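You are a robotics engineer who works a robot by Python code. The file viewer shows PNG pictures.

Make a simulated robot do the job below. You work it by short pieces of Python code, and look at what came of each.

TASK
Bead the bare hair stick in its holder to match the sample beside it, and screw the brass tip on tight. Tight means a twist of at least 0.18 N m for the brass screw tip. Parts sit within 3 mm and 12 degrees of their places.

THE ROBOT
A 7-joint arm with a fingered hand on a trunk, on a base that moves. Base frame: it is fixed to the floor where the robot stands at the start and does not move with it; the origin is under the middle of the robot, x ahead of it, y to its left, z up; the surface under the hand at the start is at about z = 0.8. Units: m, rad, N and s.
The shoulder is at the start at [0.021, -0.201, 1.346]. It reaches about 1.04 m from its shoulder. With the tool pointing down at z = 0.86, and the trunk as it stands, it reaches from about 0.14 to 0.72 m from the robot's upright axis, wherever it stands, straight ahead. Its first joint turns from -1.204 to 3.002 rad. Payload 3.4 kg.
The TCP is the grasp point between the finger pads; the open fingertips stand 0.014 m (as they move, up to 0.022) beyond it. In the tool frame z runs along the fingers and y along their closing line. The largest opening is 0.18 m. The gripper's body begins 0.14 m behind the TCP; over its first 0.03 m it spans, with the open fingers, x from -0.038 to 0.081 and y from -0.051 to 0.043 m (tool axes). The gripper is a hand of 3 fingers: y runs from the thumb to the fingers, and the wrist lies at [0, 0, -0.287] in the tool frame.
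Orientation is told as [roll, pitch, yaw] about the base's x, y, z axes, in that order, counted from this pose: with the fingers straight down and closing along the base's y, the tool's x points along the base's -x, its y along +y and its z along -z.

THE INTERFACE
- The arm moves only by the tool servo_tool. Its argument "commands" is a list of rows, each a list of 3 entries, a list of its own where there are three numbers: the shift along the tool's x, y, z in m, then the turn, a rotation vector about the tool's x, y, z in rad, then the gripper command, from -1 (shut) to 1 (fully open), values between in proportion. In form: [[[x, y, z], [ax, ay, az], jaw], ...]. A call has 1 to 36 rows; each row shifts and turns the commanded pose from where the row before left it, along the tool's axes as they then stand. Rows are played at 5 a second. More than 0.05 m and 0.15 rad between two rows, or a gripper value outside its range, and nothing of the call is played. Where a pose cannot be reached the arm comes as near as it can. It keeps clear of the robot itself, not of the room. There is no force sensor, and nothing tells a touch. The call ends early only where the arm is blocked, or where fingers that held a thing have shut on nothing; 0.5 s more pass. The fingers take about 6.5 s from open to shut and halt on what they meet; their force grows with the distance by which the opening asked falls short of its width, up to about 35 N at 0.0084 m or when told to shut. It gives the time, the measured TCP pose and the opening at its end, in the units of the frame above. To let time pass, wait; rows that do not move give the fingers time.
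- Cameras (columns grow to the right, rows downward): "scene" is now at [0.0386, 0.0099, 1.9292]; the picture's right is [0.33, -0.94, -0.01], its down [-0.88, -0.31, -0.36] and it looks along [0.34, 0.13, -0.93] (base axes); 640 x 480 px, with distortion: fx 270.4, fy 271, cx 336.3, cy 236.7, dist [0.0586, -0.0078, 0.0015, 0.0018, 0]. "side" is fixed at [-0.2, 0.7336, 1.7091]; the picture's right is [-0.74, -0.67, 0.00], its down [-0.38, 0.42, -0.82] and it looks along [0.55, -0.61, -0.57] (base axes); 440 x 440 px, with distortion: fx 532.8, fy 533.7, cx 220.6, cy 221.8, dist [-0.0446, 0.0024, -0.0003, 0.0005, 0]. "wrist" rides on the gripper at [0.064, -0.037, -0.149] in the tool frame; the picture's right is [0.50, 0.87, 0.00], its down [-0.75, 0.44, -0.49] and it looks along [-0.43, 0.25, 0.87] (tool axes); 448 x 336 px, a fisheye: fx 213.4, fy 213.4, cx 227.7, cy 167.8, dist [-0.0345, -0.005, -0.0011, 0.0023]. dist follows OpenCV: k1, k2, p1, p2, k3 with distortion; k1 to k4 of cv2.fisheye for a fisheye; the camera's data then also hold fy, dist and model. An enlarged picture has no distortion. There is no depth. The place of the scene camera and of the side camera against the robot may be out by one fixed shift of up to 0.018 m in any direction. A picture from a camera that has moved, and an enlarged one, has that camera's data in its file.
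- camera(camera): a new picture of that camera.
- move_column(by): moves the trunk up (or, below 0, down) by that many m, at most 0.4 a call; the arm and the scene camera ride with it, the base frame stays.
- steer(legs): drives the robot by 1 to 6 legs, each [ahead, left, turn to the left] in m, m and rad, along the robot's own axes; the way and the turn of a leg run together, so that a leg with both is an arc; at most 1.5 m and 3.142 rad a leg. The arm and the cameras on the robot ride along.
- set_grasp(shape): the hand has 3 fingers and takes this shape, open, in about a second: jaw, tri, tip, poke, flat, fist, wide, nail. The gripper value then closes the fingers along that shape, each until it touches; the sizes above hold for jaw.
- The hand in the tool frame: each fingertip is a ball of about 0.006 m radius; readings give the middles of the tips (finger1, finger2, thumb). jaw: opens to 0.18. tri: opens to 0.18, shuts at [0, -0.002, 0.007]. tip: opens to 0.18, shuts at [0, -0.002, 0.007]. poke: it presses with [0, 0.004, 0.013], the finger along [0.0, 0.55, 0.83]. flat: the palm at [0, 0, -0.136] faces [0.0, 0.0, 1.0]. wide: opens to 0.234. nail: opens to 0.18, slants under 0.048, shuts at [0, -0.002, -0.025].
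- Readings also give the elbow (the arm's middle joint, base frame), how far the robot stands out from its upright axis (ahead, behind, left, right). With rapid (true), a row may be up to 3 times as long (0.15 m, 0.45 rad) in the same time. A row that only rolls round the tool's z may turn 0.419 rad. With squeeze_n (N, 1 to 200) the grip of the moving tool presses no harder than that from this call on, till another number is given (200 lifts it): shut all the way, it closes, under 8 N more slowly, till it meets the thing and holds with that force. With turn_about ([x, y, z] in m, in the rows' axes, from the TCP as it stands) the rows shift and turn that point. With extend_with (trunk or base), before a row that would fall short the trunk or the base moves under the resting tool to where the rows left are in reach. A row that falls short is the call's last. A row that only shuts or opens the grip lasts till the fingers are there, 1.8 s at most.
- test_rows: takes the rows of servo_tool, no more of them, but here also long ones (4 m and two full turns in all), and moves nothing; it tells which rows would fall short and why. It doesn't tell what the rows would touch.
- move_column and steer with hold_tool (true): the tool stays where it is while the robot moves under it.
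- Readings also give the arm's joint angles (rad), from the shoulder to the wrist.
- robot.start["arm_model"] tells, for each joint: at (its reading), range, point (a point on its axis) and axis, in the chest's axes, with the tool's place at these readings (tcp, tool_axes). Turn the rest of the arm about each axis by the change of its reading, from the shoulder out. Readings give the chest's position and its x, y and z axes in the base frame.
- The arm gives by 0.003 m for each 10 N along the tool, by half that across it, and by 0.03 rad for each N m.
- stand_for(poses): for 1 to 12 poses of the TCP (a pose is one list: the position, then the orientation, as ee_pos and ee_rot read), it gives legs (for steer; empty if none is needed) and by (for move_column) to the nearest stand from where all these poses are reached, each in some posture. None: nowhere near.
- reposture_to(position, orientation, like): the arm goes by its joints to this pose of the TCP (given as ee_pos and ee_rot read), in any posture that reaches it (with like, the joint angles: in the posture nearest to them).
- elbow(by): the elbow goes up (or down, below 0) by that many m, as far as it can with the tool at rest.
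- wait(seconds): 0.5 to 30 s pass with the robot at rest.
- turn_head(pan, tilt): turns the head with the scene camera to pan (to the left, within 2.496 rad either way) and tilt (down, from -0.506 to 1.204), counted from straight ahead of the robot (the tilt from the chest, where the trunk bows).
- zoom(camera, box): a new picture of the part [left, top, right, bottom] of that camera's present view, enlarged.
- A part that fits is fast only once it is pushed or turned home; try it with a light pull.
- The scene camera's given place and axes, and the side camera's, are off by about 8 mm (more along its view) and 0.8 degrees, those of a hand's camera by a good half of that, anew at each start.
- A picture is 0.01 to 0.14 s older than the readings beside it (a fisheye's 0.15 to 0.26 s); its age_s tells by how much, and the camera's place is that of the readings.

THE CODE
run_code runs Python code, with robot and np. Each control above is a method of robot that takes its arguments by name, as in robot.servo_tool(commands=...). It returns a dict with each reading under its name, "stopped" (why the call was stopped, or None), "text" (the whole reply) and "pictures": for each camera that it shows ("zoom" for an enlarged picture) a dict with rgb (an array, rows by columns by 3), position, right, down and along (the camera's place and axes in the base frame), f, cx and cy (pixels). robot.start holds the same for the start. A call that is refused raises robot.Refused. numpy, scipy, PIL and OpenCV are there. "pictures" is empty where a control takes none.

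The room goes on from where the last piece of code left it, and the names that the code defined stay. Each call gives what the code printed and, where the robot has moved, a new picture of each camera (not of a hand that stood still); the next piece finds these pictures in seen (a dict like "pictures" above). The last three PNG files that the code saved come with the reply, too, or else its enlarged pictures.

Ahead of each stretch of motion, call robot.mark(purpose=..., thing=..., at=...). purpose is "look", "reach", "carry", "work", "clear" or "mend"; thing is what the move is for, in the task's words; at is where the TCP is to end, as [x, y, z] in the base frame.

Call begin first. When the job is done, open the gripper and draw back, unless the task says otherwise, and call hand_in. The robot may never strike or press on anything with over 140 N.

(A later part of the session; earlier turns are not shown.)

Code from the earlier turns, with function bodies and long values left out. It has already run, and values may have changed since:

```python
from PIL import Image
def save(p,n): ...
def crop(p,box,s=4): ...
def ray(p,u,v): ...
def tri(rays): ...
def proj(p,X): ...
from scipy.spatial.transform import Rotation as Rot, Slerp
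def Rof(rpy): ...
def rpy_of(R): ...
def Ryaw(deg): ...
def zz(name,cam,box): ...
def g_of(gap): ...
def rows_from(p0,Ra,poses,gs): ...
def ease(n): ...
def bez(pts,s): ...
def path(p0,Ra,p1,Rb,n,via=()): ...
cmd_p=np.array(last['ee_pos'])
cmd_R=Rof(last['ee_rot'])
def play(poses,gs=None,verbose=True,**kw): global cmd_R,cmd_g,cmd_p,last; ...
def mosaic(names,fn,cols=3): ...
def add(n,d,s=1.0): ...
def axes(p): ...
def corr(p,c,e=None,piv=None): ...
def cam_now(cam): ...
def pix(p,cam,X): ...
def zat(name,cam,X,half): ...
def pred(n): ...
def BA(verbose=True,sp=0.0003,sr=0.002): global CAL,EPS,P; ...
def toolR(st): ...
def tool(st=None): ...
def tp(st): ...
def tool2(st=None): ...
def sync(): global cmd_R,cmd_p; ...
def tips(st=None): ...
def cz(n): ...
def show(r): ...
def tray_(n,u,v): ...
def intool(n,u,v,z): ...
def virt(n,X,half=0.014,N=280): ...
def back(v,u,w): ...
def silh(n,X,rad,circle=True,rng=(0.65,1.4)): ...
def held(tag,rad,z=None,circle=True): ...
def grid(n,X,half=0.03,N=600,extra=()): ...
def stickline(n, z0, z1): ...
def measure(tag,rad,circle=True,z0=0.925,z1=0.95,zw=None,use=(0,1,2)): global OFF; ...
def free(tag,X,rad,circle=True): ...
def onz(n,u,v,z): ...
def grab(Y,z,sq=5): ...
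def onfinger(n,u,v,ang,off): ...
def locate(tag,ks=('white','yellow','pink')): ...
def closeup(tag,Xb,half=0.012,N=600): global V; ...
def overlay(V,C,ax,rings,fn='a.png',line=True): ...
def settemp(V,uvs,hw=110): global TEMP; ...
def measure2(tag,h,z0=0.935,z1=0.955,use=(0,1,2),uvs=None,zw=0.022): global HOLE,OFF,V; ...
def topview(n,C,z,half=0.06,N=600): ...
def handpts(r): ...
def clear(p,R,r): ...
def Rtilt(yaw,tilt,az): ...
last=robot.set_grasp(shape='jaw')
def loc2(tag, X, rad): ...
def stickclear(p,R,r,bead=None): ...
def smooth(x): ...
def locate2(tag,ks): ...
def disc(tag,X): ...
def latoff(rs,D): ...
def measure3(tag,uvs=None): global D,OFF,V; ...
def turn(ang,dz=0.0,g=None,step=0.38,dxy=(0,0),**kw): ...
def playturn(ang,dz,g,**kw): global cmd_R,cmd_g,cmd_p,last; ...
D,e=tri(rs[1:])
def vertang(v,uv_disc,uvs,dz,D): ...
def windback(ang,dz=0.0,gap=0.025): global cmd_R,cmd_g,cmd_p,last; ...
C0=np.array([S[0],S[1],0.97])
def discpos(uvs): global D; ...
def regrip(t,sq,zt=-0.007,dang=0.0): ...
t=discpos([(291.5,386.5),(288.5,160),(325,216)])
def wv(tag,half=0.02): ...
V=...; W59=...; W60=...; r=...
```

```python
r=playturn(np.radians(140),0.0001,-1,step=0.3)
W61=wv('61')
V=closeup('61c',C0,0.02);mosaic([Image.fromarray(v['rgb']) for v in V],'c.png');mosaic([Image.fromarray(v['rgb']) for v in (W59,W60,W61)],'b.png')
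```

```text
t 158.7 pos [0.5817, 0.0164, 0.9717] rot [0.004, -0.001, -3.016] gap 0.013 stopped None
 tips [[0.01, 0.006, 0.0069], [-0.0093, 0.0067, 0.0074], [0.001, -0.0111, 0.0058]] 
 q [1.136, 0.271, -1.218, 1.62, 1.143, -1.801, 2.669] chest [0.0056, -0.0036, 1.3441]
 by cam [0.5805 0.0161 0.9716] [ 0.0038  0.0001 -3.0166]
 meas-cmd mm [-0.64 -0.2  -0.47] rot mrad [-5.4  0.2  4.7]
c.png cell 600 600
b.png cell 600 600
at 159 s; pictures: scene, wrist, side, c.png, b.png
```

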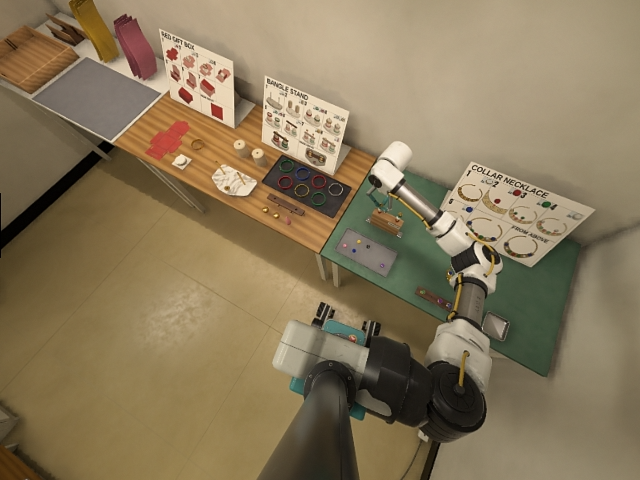

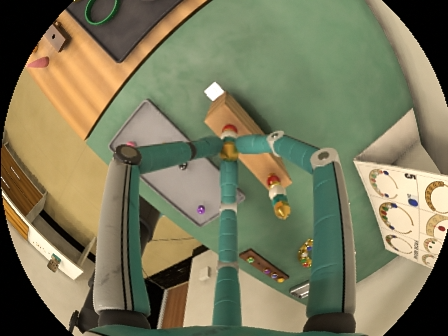

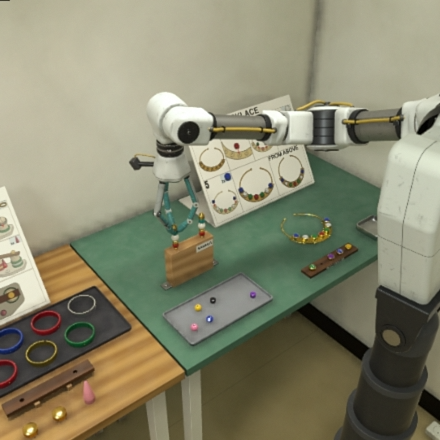

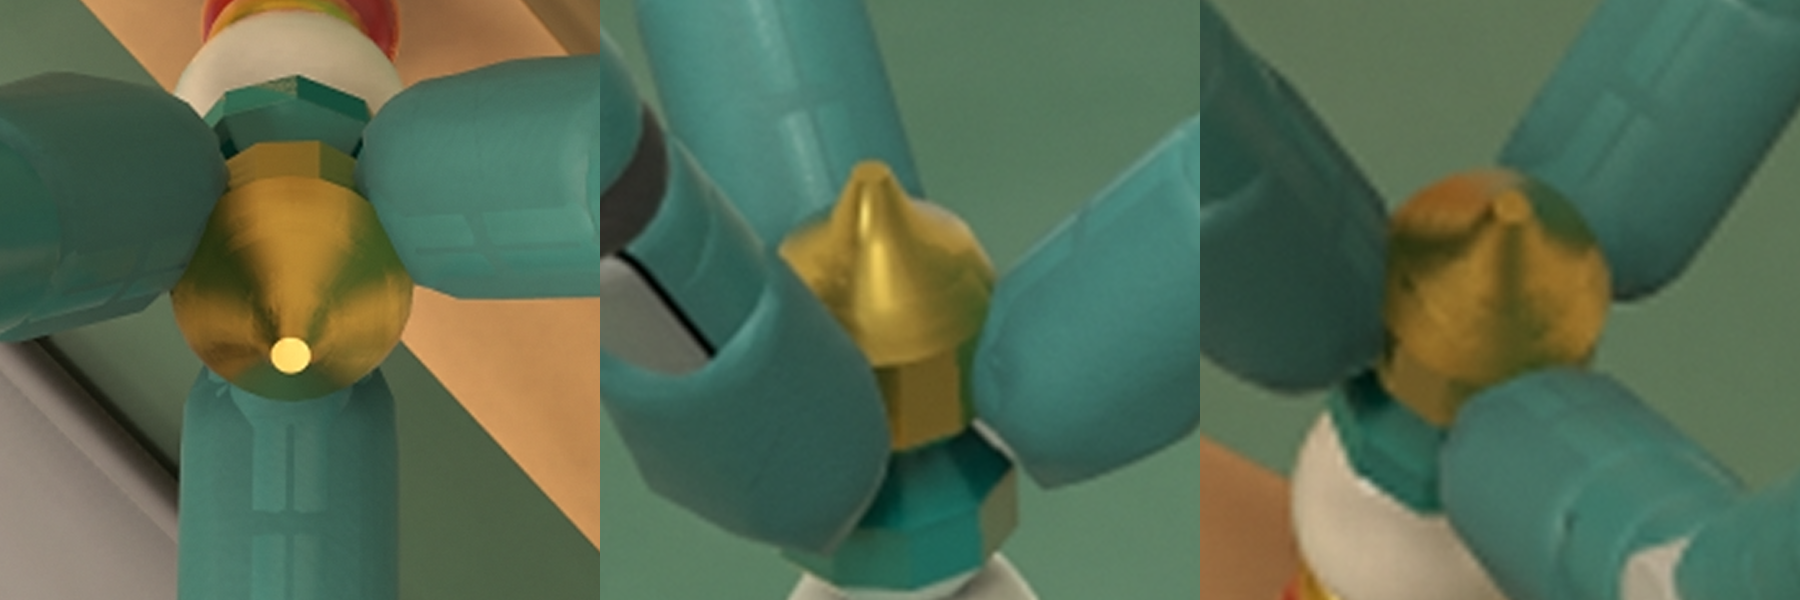

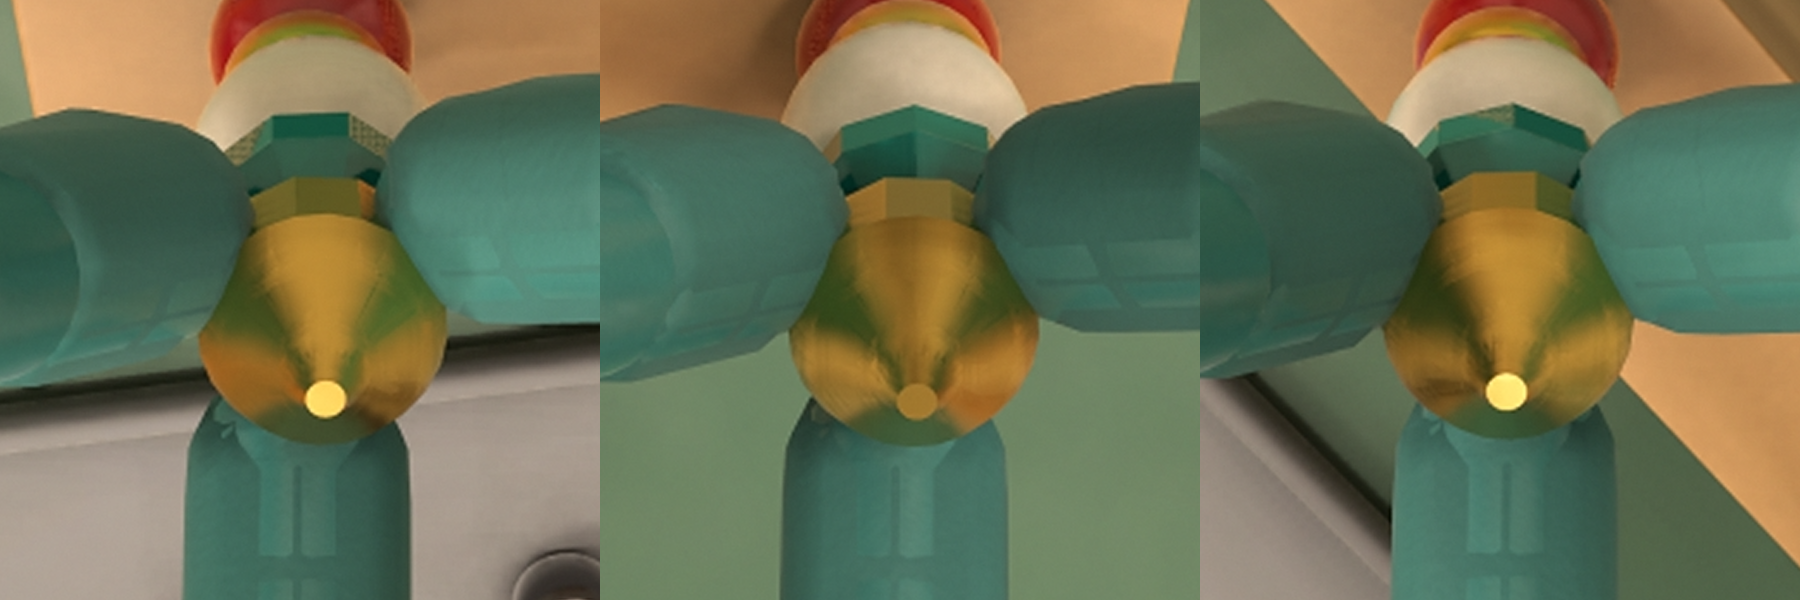

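```python
t=discpos([(291,355),(271,169),(310,209)])
print(vertang(V[0],(291,355),[(257,143),(320,141)],0.0172,D))
r=windback(np.radians(302),-0.0012)
V=closeup('62',C0,0.02);mosaic([Image.fromarray(v['rgb']) for v in V],'c.png')
zat('side62b','side',C0-[0,0,0.028],25)
mosaic([Image.fromarray(virt(n,C0-[0,0,0.028],0.04,800)['rgb'][:,200:600]) for n in ['side41s','side58b','side62b']]+[Image.fromarray(virt('side_sample',np.array([0.5687,-0.0636,0.942]),0.04,800)['rgb'][:,200:600])],'a.png',4)
```

```text
disc [0.5825 0.0166 0.9809] [0.0001 0.0001] off [1.2325 0.5354 0.    ] in tool [ 0.0014 -0.0003 -0.0092]
[24.  23.4]
t 163.1 pos [0.5822, 0.0163, 0.9723] rot [-0.003, 0.001, 2.254] gap 0.0251 stopped None
 tips [[0.0161, 0.009, 0.0077], [-0.0166, 0.0101, 0.0066], [-0.0005, -0.0187, 0.0084]] 
 q [1.44, 0.333, -1.611, 1.639, 1.429, -1.496, -2.51] chest [0.0057, -0.0033, 1.3442]
 by cam [0.5816 0.0174 0.9723] [-0.0026  0.0011  2.2527]
 meas-cmd mm [ 0.81  0.57 -0.55] rot mrad [ 4.9 -2.8 -1.2]
c.png cell 600 600
a.png cell 400 800
at 163 s; pictures: scene, wrist, side, c.png, a.png
```

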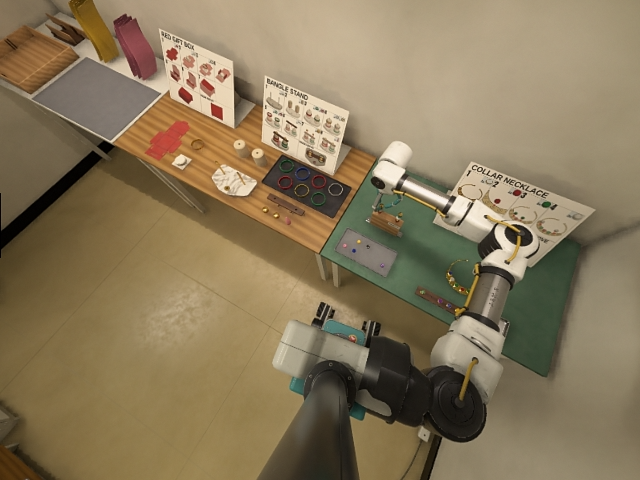

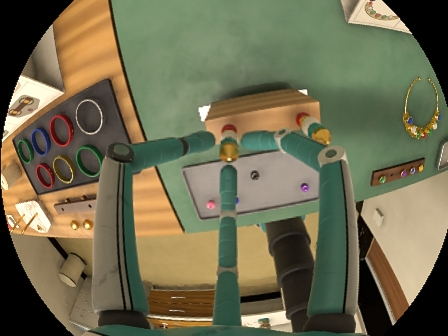

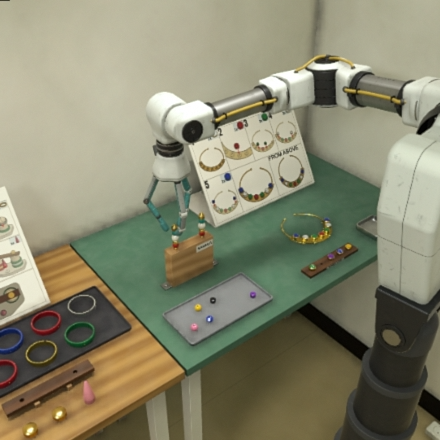

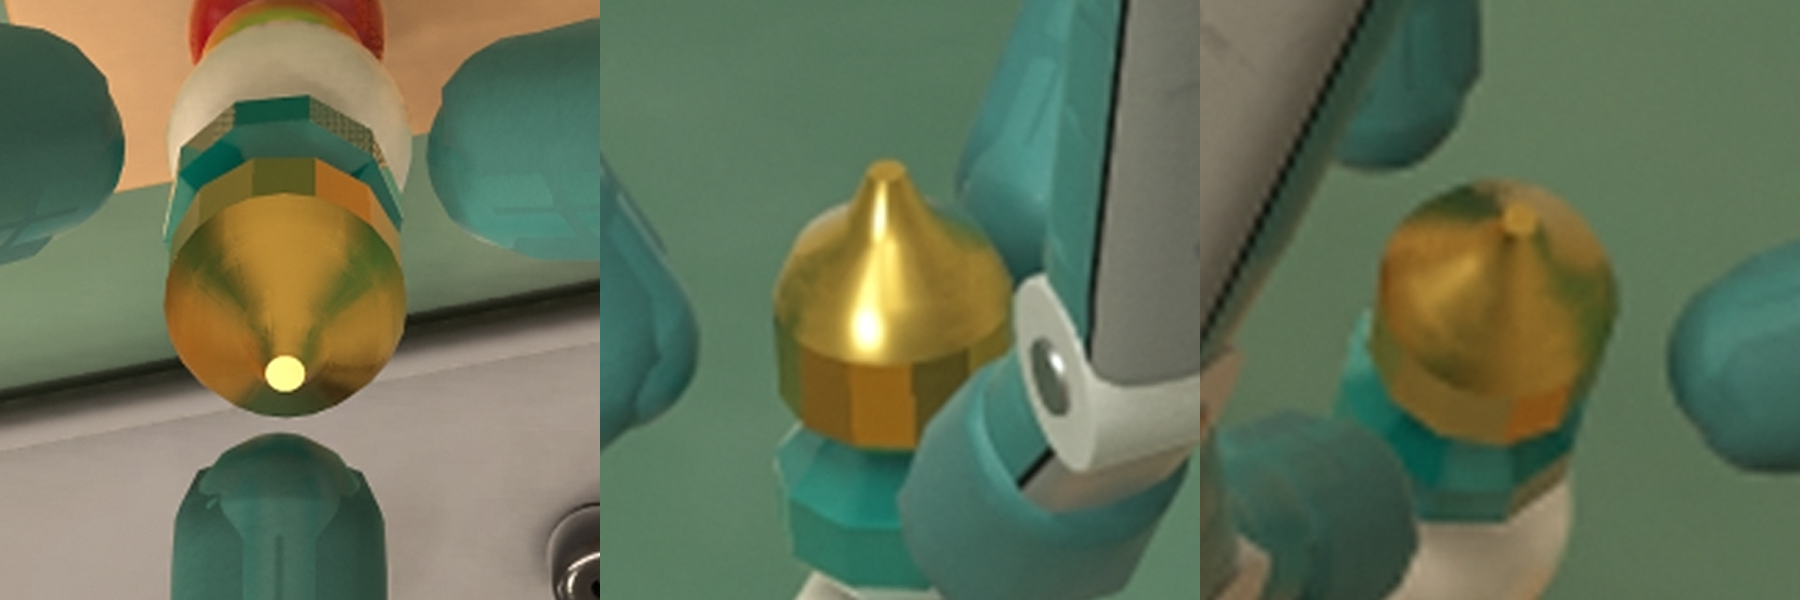

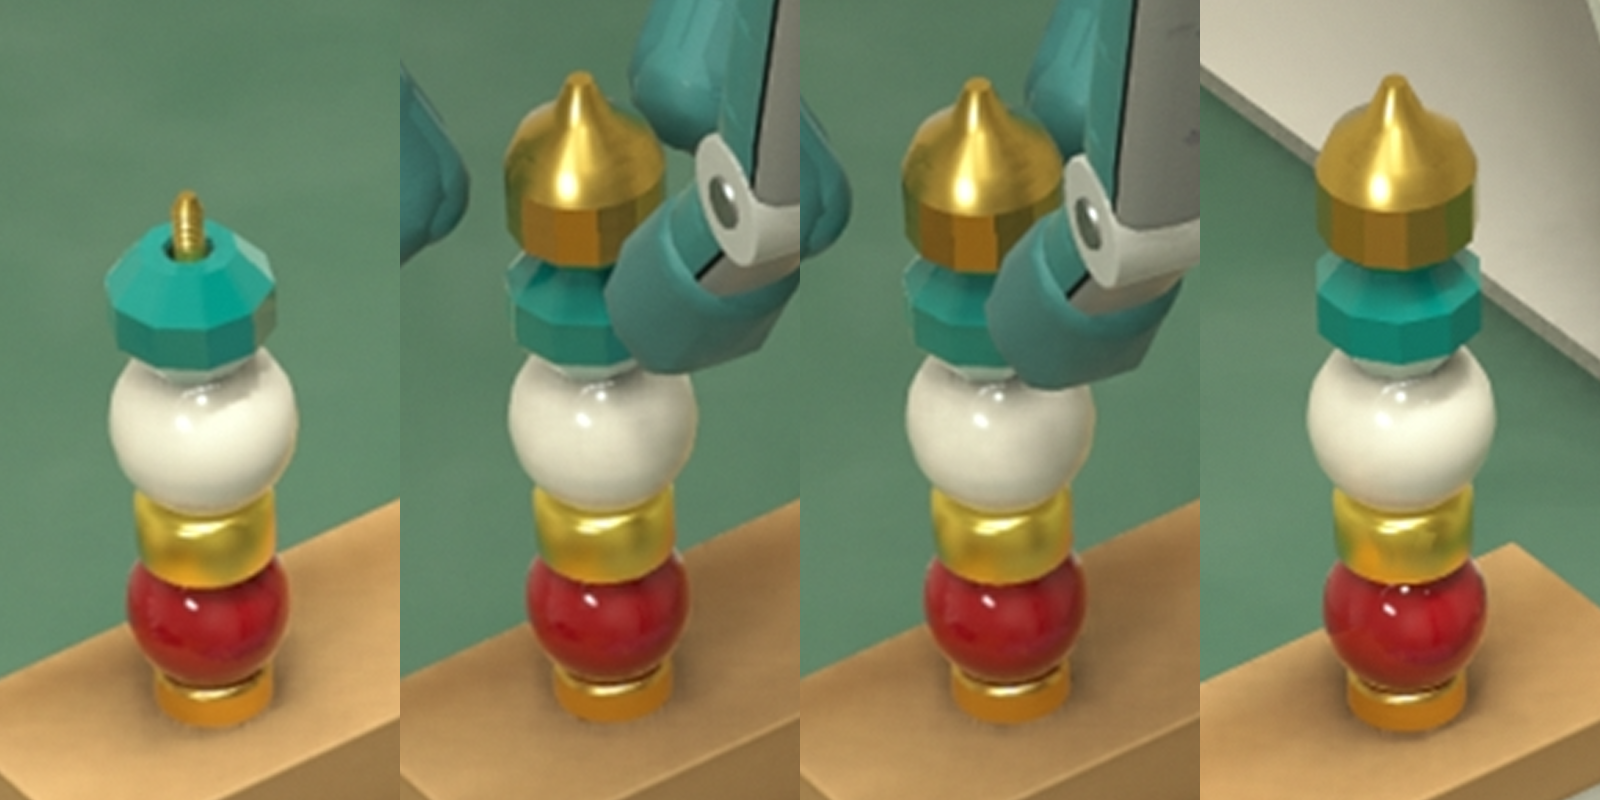

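```python
t=discpos([(285,373.5),(285.5,169),(319,220)])
print(vertang(V[0],(285,373.5),[(253,158),(316,158)],0.0172,D))
if np.linalg.norm(t-[0,0,-0.007])<0.004:
    tt=t.copy();tt[:2]*=0.8
    r=regrip(tt,15,zt=-0.0075)
    W63=wv('63')
    r=playturn(np.radians(75),0.0002,-1,step=0.22)
    W64=wv('64')
    V=closeup('64c',C0,0.02);mosaic([Image.fromarray(v['rgb']) for v in V],'c.png');mosaic([Image.fromarray(v['rgb']) for v in (W63,W64)],'b.png')
```

```text
disc [0.582  0.0158 0.9807] [0. 0.] off [ 0.6798 -0.2596  0.    ] in tool [ 0.0004  0.0002 -0.0084]
[25.8 24.9]
t 164.4 pos [0.5819, 0.016, 0.9726] rot [-0.003, 0.001, 2.253] gap 0.0117 stopped None
 tips [[0.0112, 0.0063, 0.0071], [-0.0101, 0.0054, 0.007], [-0.0002, -0.0082, 0.0055]] 
 q [1.44, 0.335, -1.611, 1.641, 1.431, -1.497, -2.508] chest [0.0059, -0.0032, 1.3441]
 by cam [0.5813 0.0171 0.9727] [-0.0022  0.0006  2.2512]
 meas-cmd mm [-0.31 -0.01 -0.56] rot mrad [ 0.1  0.3 -1.3]
t 166.3 pos [0.5821, 0.0163, 0.9729] rot [-0.001, -0.004, 0.942] gap 0.0116 stopped None
 tips [[0.0112, 0.0063, 0.0071], [-0.0101, 0.0054, 0.007], [0.0007, -0.0098, 0.007]] 
 q [1.389, 0.337, -1.545, 1.644, 1.386, -1.546, -1.204] chest [0.0072, -0.0031, 1.3454]
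 by cam [0.5804 0.015  0.9728] [-0.0019 -0.0015  0.9409]
 meas-cmd mm [-0.34 -0.88  0.42] rot mrad [ 0.3 -0.3 -1.6]
c.png cell 600 600
b.png cell 600 600
at 166 s; pictures: scene, wrist, side, c.png, b.png
```

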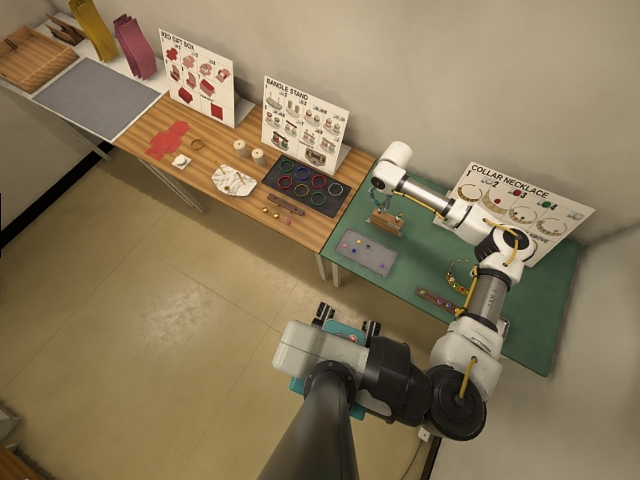

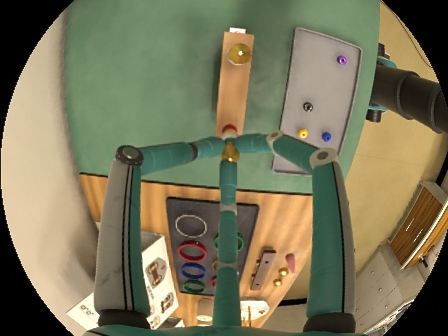

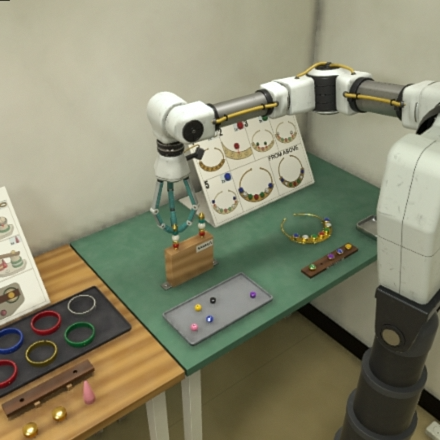

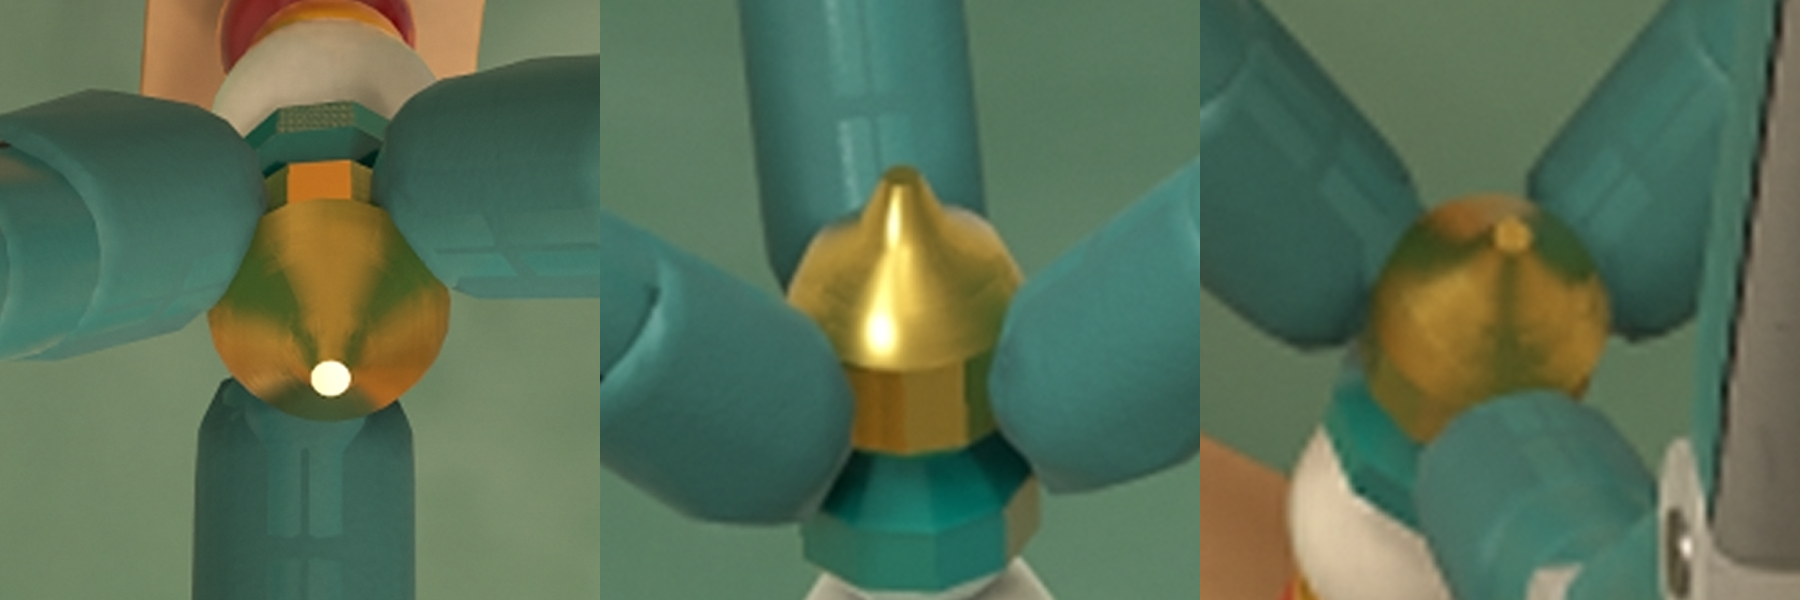

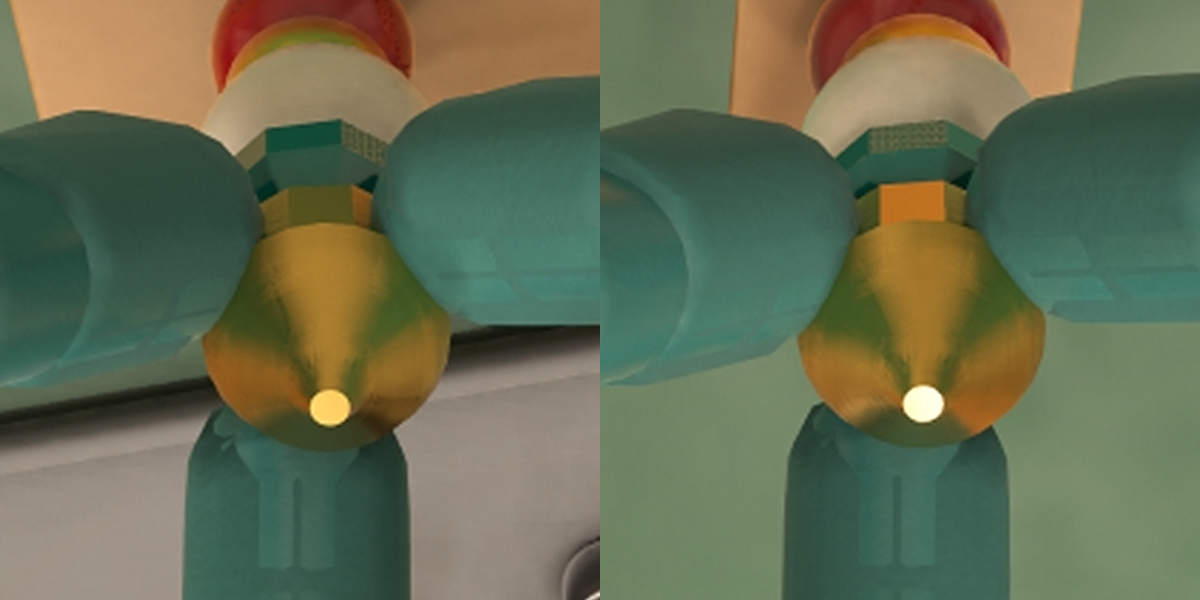

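```python
t=discpos([(330.5,378),(301,175),(313,235)])
r=playturn(np.radians(105),0.0002,-1,step=0.25)
W65=wv('65')
V=closeup('65c',C0,0.02);mosaic([Image.fromarray(v['rgb']) for v in V],'c.png');mosaic([Image.fromarray(v['rgb']) for v in (W63,W64,W65)],'b.png')
```

```text
disc [0.5806 0.0158 0.981 ] [0. 0.] off [-0.8691 -0.212   0.    ] in tool [ 0.0007  0.0013 -0.0081]
t 168.5 pos [0.5812, 0.0167, 0.9737] rot [0.001, -0.001, -0.89] gap 0.0117 stopped None
 tips [[0.0112, 0.0063, 0.0071], [-0.0101, 0.0054, 0.007], [0.0004, -0.0096, 0.006]] 
 q [1.293, 0.323, -1.426, 1.639, 1.302, -1.641, 0.606] chest [0.0062, -0.0046, 1.3462]
 by cam [0.5803 0.0162 0.9729] [ 0.0011  0.0008 -0.8913]
 meas-cmd mm [-0.52  0.76  0.63] rot mrad [-0.8  1.9  0.5]
c.png cell 600 600
b.png cell 600 600
at 168 s; pictures: scene, wrist, side, c.png, b.png
```

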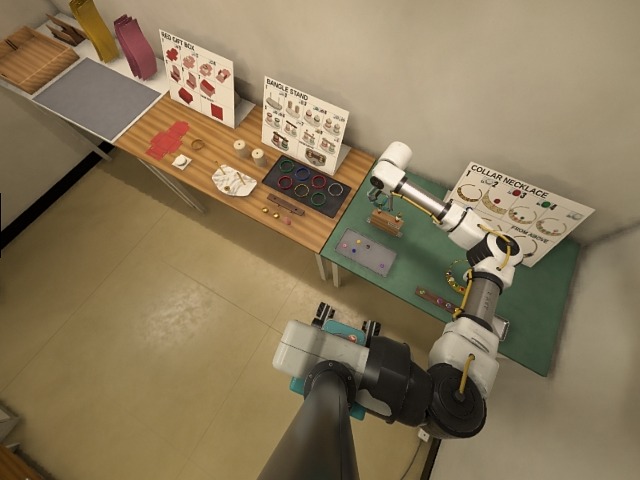

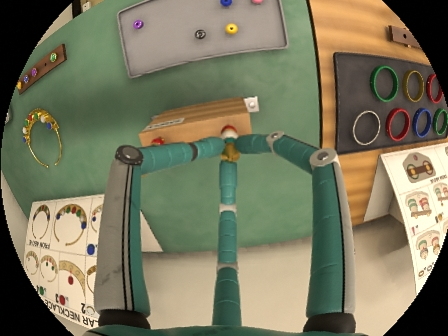

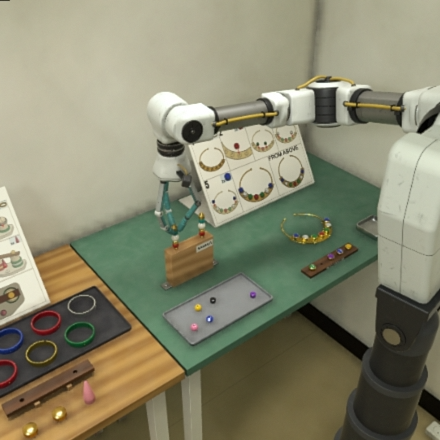

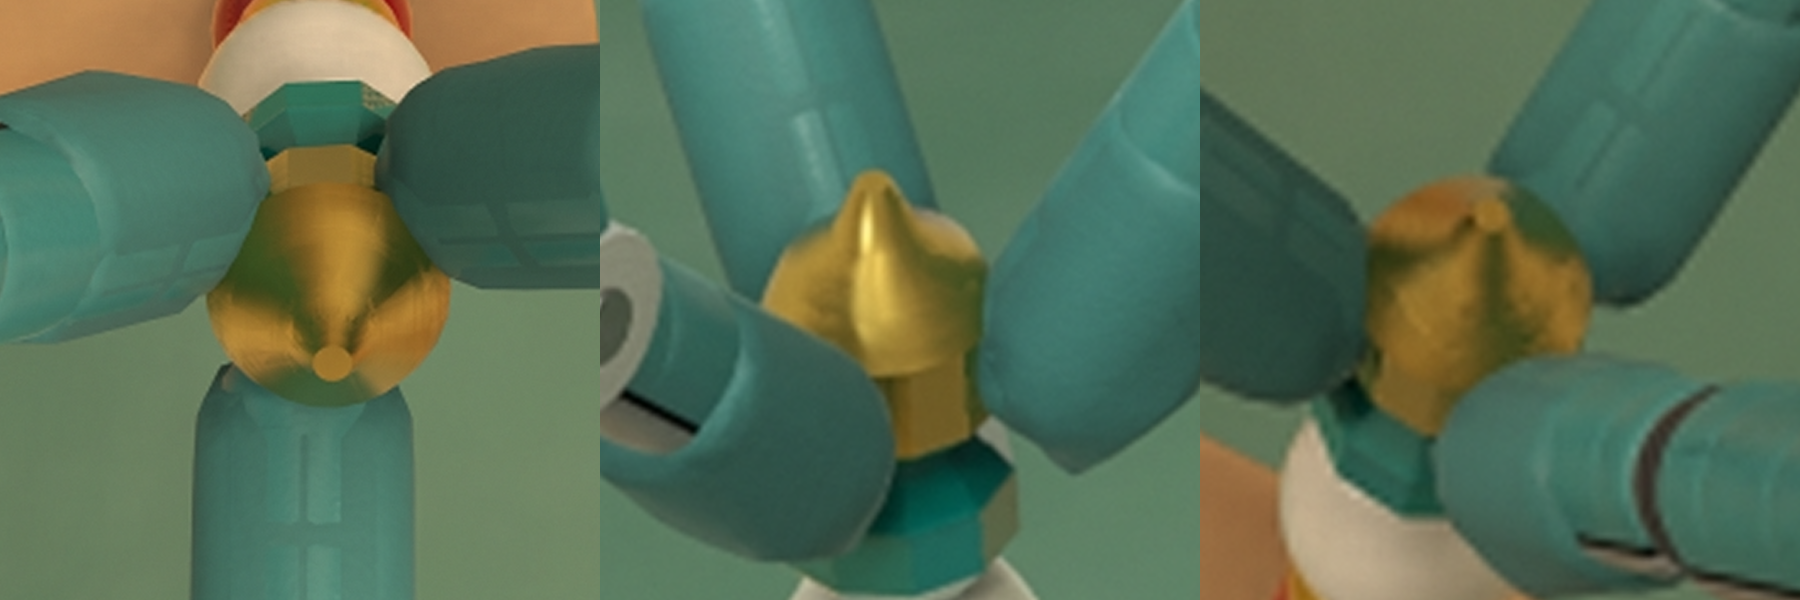

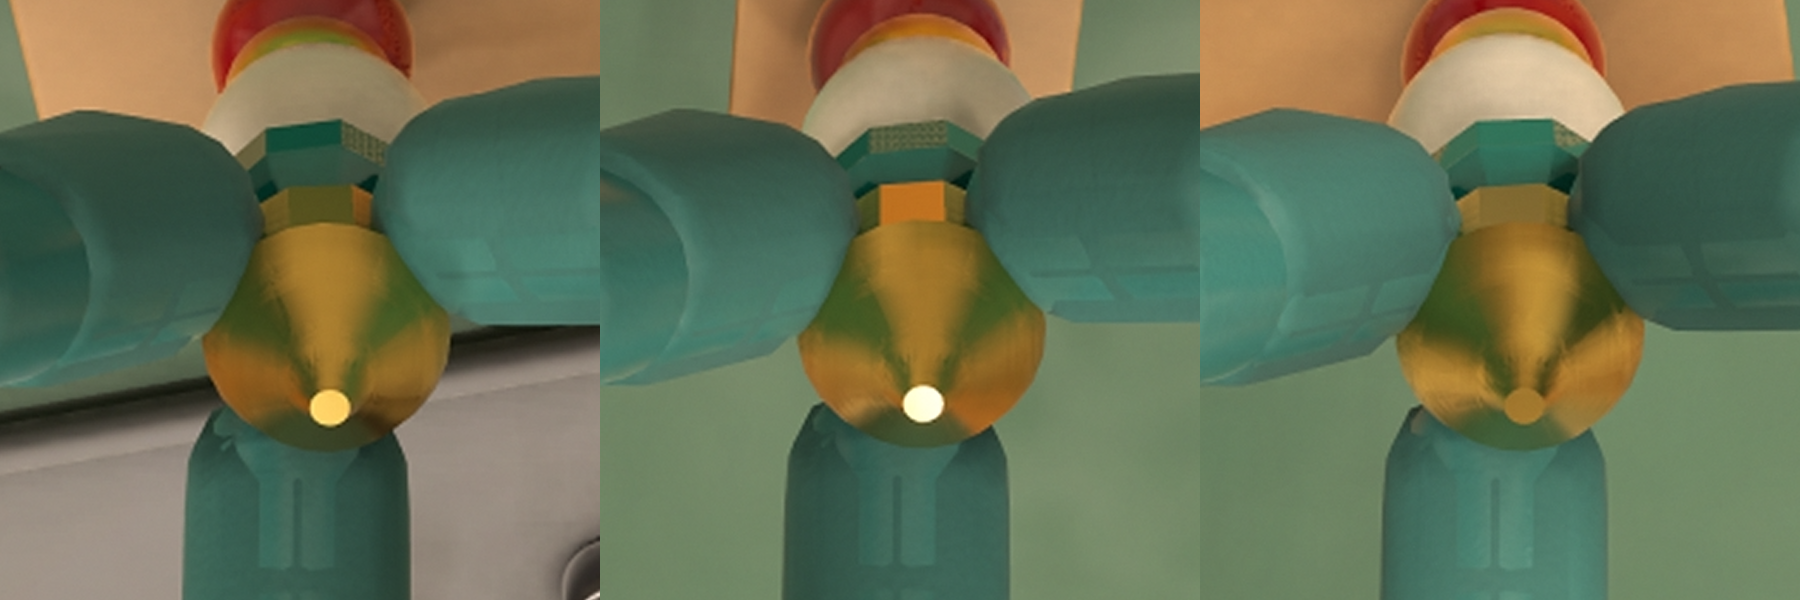

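```python
t=discpos([(332,363),(274,179),(290,215)])
r=playturn(np.radians(130),0.0004,-1,step=0.25)
W66=wv('66')
V=closeup('66c',C0,0.02);mosaic([Image.fromarray(v['rgb']) for v in V],'c.png');mosaic([Image.fromarray(v['rgb']) for v in (W64,W65,W66)],'b.png')
```

```text
disc [0.5813 0.0176 0.9813] [0.0001 0.0001] off [-0.2236  1.6332  0.    ] in tool [ 0.0005  0.0014 -0.008 ]
t 171.2 pos [0.5805, 0.0173, 0.9738] rot [-0.002, 0.001, 3.127] gap 0.0107 stopped None
 tips [[0.0096, 0.0059, 0.0068], [-0.0092, 0.0077, 0.0076], [-0.0001, -0.0095, 0.0066]] 
 q [1.141, 0.276, -1.222, 1.623, 1.154, -1.796, 2.81] chest [0.0063, -0.0019, 1.3448]
 by cam [0.5808 0.0161 0.9718] [-0.0027 -0.0021  3.1269]
 meas-cmd mm [-0.11  0.24 -0.08] rot mrad [1.8 1.4 3.4]
c.png cell 600 600
b.png cell 600 600
at 171 s; pictures: scene, wrist, side, c.png, b.png
```

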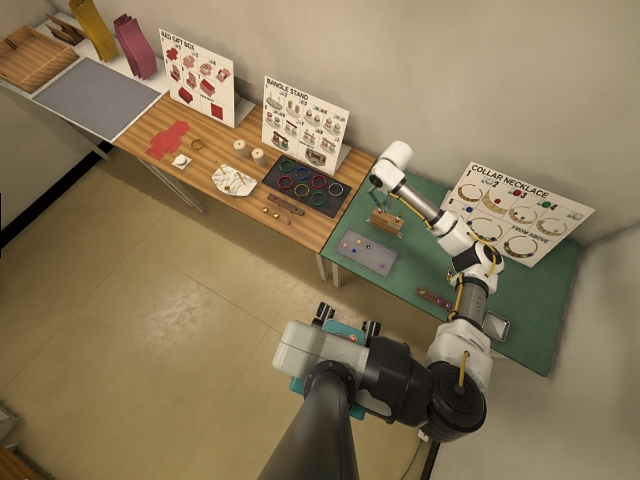

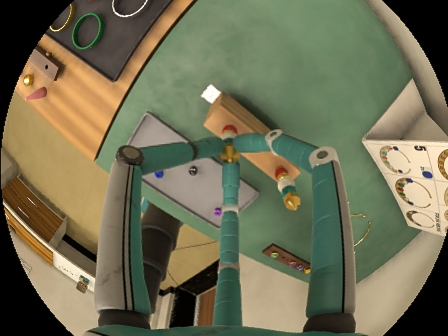

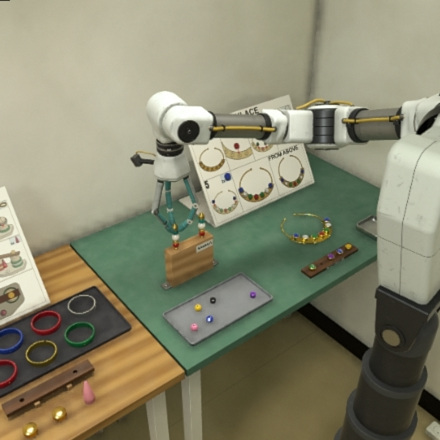

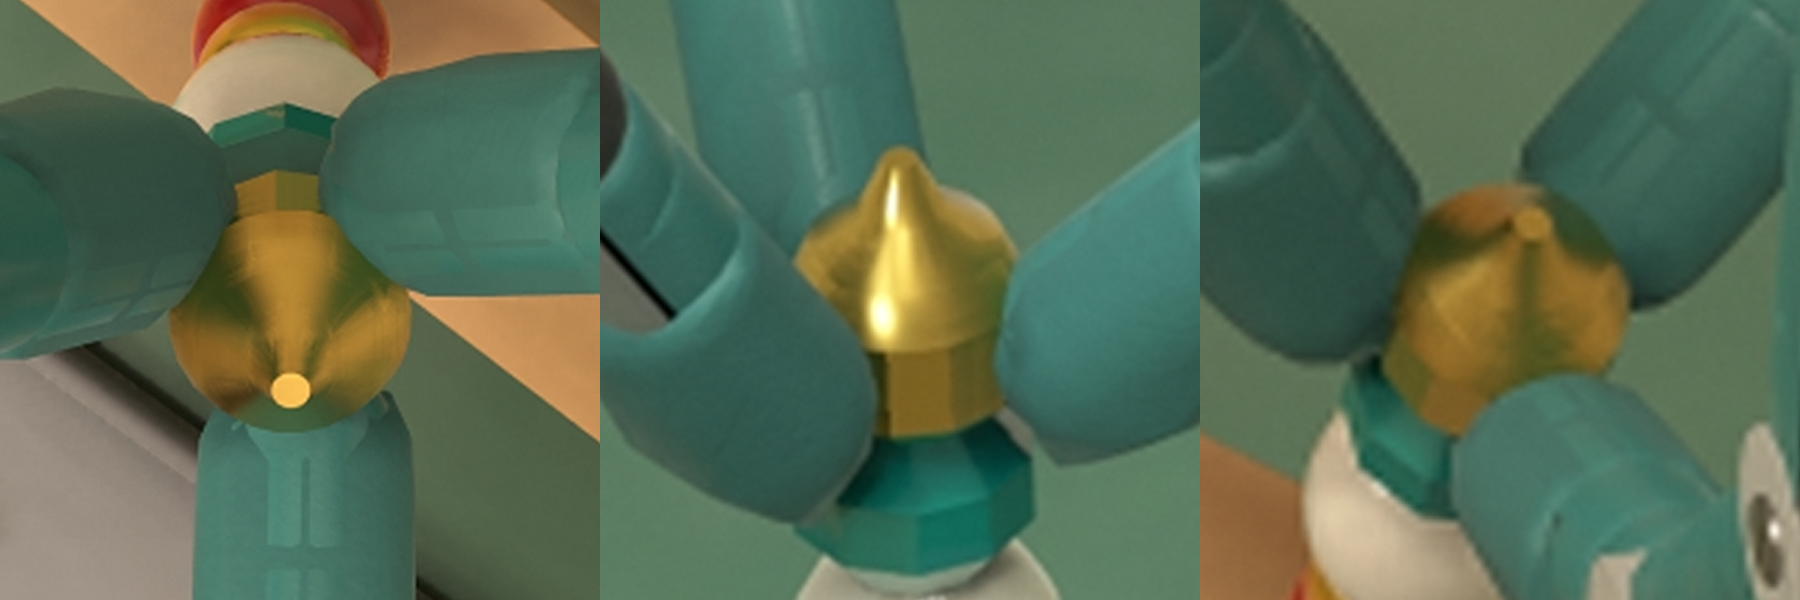

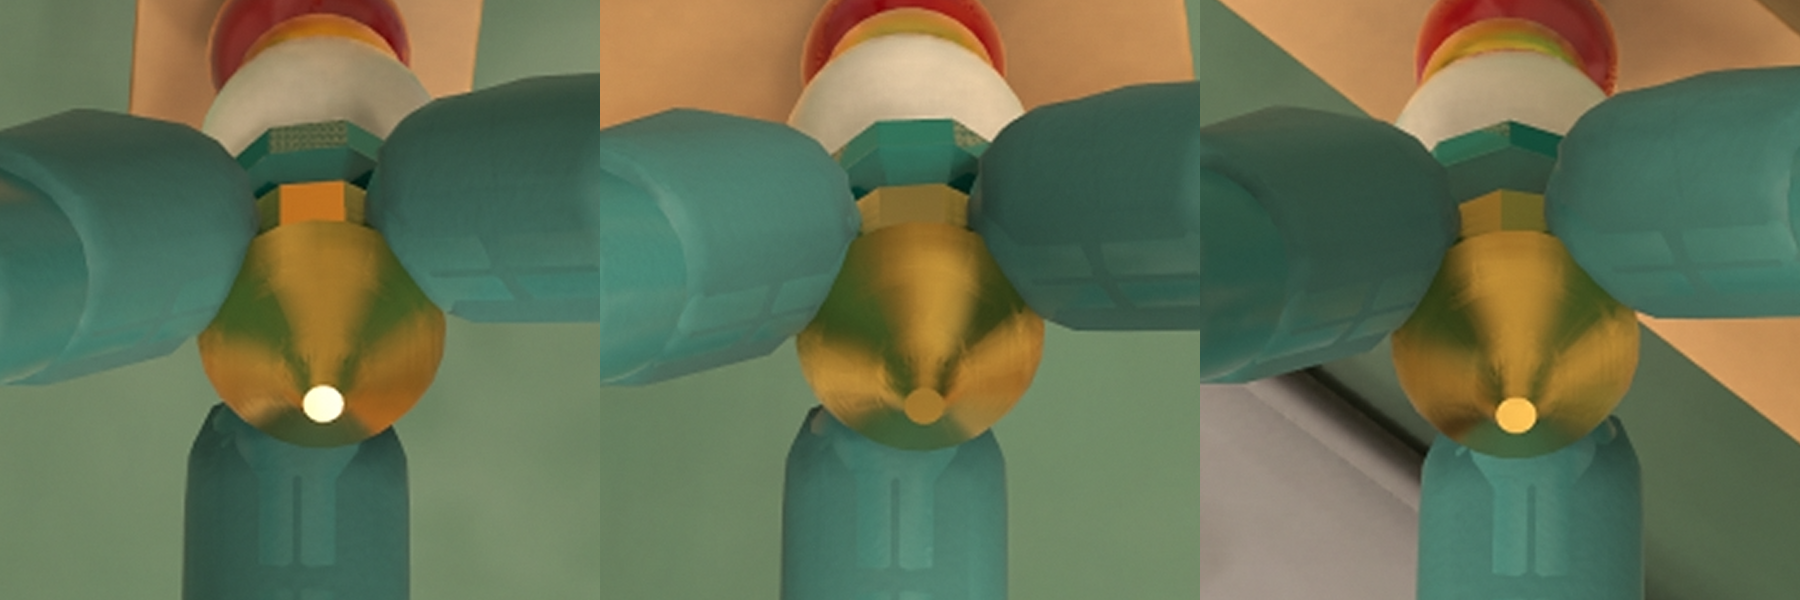

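```python
t=discpos([(290.5,390.5),(300,156),(331,224)])
print('tip',vertang(V[0],(290.5,390.5),[(277,169)],0.0172,D),vertang(V[1],(300,156),[(290,437),(352,433)],0.0172,D))
print(last['text'])
print(robot.test_rows(commands=[[[0,0,0],[0,0,0.1],-1]]*4)['text'])
F66=cam_now('wrist');zz('w66L','wrist',[10,100,90,180]);zz('w66R','wrist',[355,110,435,190]);zz('w66T','wrist',[150,10,230,90]);zz('w66F','wrist',[100,110,350,330])
zat('side66b','side',C0-[0,0,0.028],25)
mosaic([Image.fromarray(virt(n,C0-[0,0,0.028],0.04,800)['rgb'][:,200:600]) for n in ['side62b','side66b']],'a.png',4)
```

```text
disc [0.5815 0.0149 0.9816] [0. 0.] off [ 0.1085 -1.1017  0.    ] in tool [ 0.0001  0.0011 -0.0088]
tip [6.4] [5.7 5.6]
time: 171.2
ee_pos: [0.5805, 0.0173, 0.9738]
ee_rot: [-0.002, 0.001, 3.127]
finger_gap: 0.0107
shape: jaw
fingertips: [[0.0096, 0.0059, 0.0068], [-0.0092, 0.0077, 0.0076], [-0.0001, -0.0095, 0.0066]]
joint angles: [1.141, 0.276, -1.222, 1.623, 1.154, -1.796, 2.81]
elbow: [0.3685, -0.276, 1.1936]
joints allow a turn about the tool's z of: [0.349, -5.76]
trunk travel left (down, up): [-0.452, 0.091]
robot x, y, heading: [0.0027, 0.0016, -0.001]
stands out: [0.668, 0.256, 0.239, 0.354]
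chest position: [0.0063, -0.0019, 1.3448]
chest axes: [[1.0, 0.0, -0.0079], [0.0001, 1.0, 0.0021], [0.0079, -0.0021, 1.0]]
head pan, tilt: [0.339, 1.201]
every row is in reach
fingertips at the last pose, as now bent (base frame): [[0.588, 0.007, 0.967], [0.57, 0.013, 0.967], [0.586, 0.026, 0.967]]
a.png cell 400 800
at 171 s; pictures: scene, wrist, side, a.png
```

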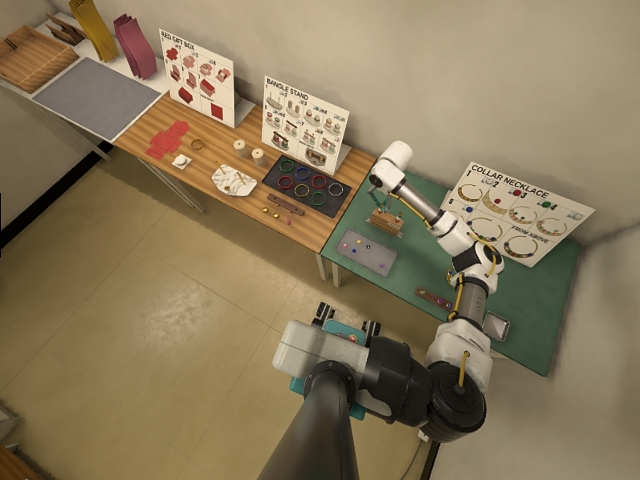

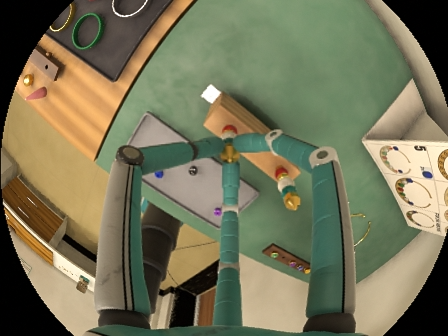

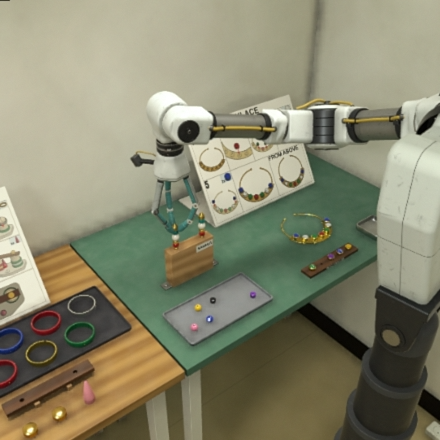

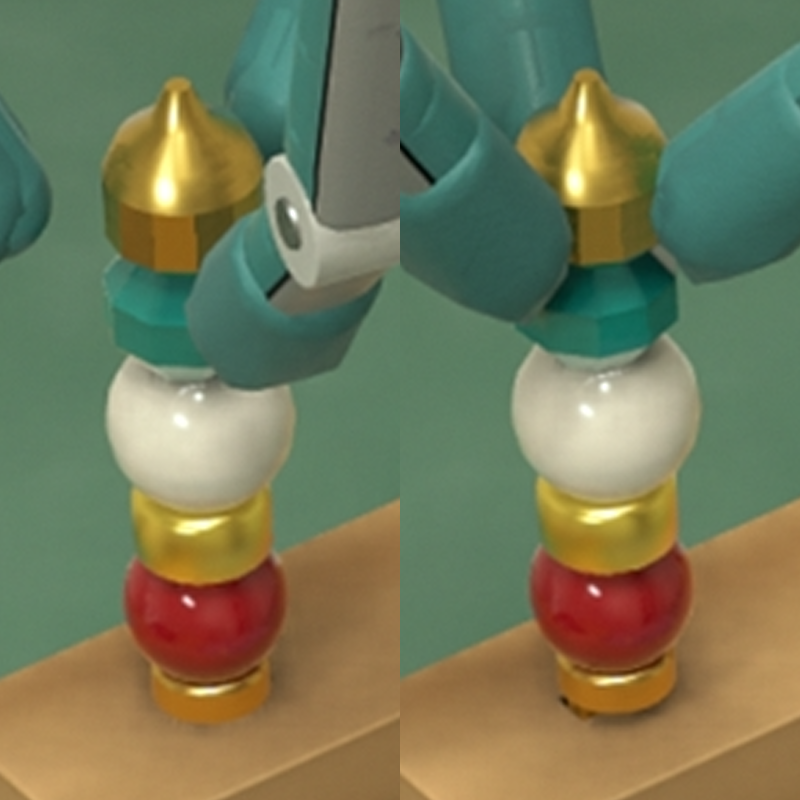

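```python
sync();c0=cmd_p+[0,0.0005,-0.0012]
ps=[(c0,cmd_R)]+[(c0,cmd_R@Rot.from_rotvec([0,0,a]).as_matrix()) for a in (0.05,0.13,0.21,0.28)]
r=play(ps,-1,squeeze_n=28)
W67=wv('67')
V=closeup('67c',C0,0.02);mosaic([Image.fromarray(v['rgb']) for v in V],'c.png');mosaic([Image.fromarray(v['rgb']) for v in (W65,W66,W67)],'b.png')
zat('side67b','side',C0-[0,0,0.028],25)
mosaic([Image.fromarray(virt(n,C0-[0,0,0.028],0.04,800)['rgb'][:,200:600]) for n in ['side62b','side66b','side67b']],'a.png',4)
```

```text
t 172.8 pos [0.5805, 0.0173, 0.9741] rot [-0.009, 0.002, 2.848] gap 0.0121 stopped None
 tips [[0.0098, 0.0062, 0.0059], [-0.0079, 0.0087, 0.0061], [0.0003, -0.009, 0.0055]] 
 q [0.995, 0.194, -1.026, 1.611, 0.967, -1.937, 3.004] chest [0.0067, -0.0036, 1.3455]
 by cam [0.5794 0.0161 0.972 ] [-0.0063  0.0031  2.8475]
 meas-cmd mm [-0.67 -0.5   1.42] rot mrad [ 4.2 -5.2  0.8]
c.png cell 600 600
b.png cell 600 600
a.png cell 400 800
at 173 s; pictures: scene, wrist, side, c.png, b.png, a.png
```

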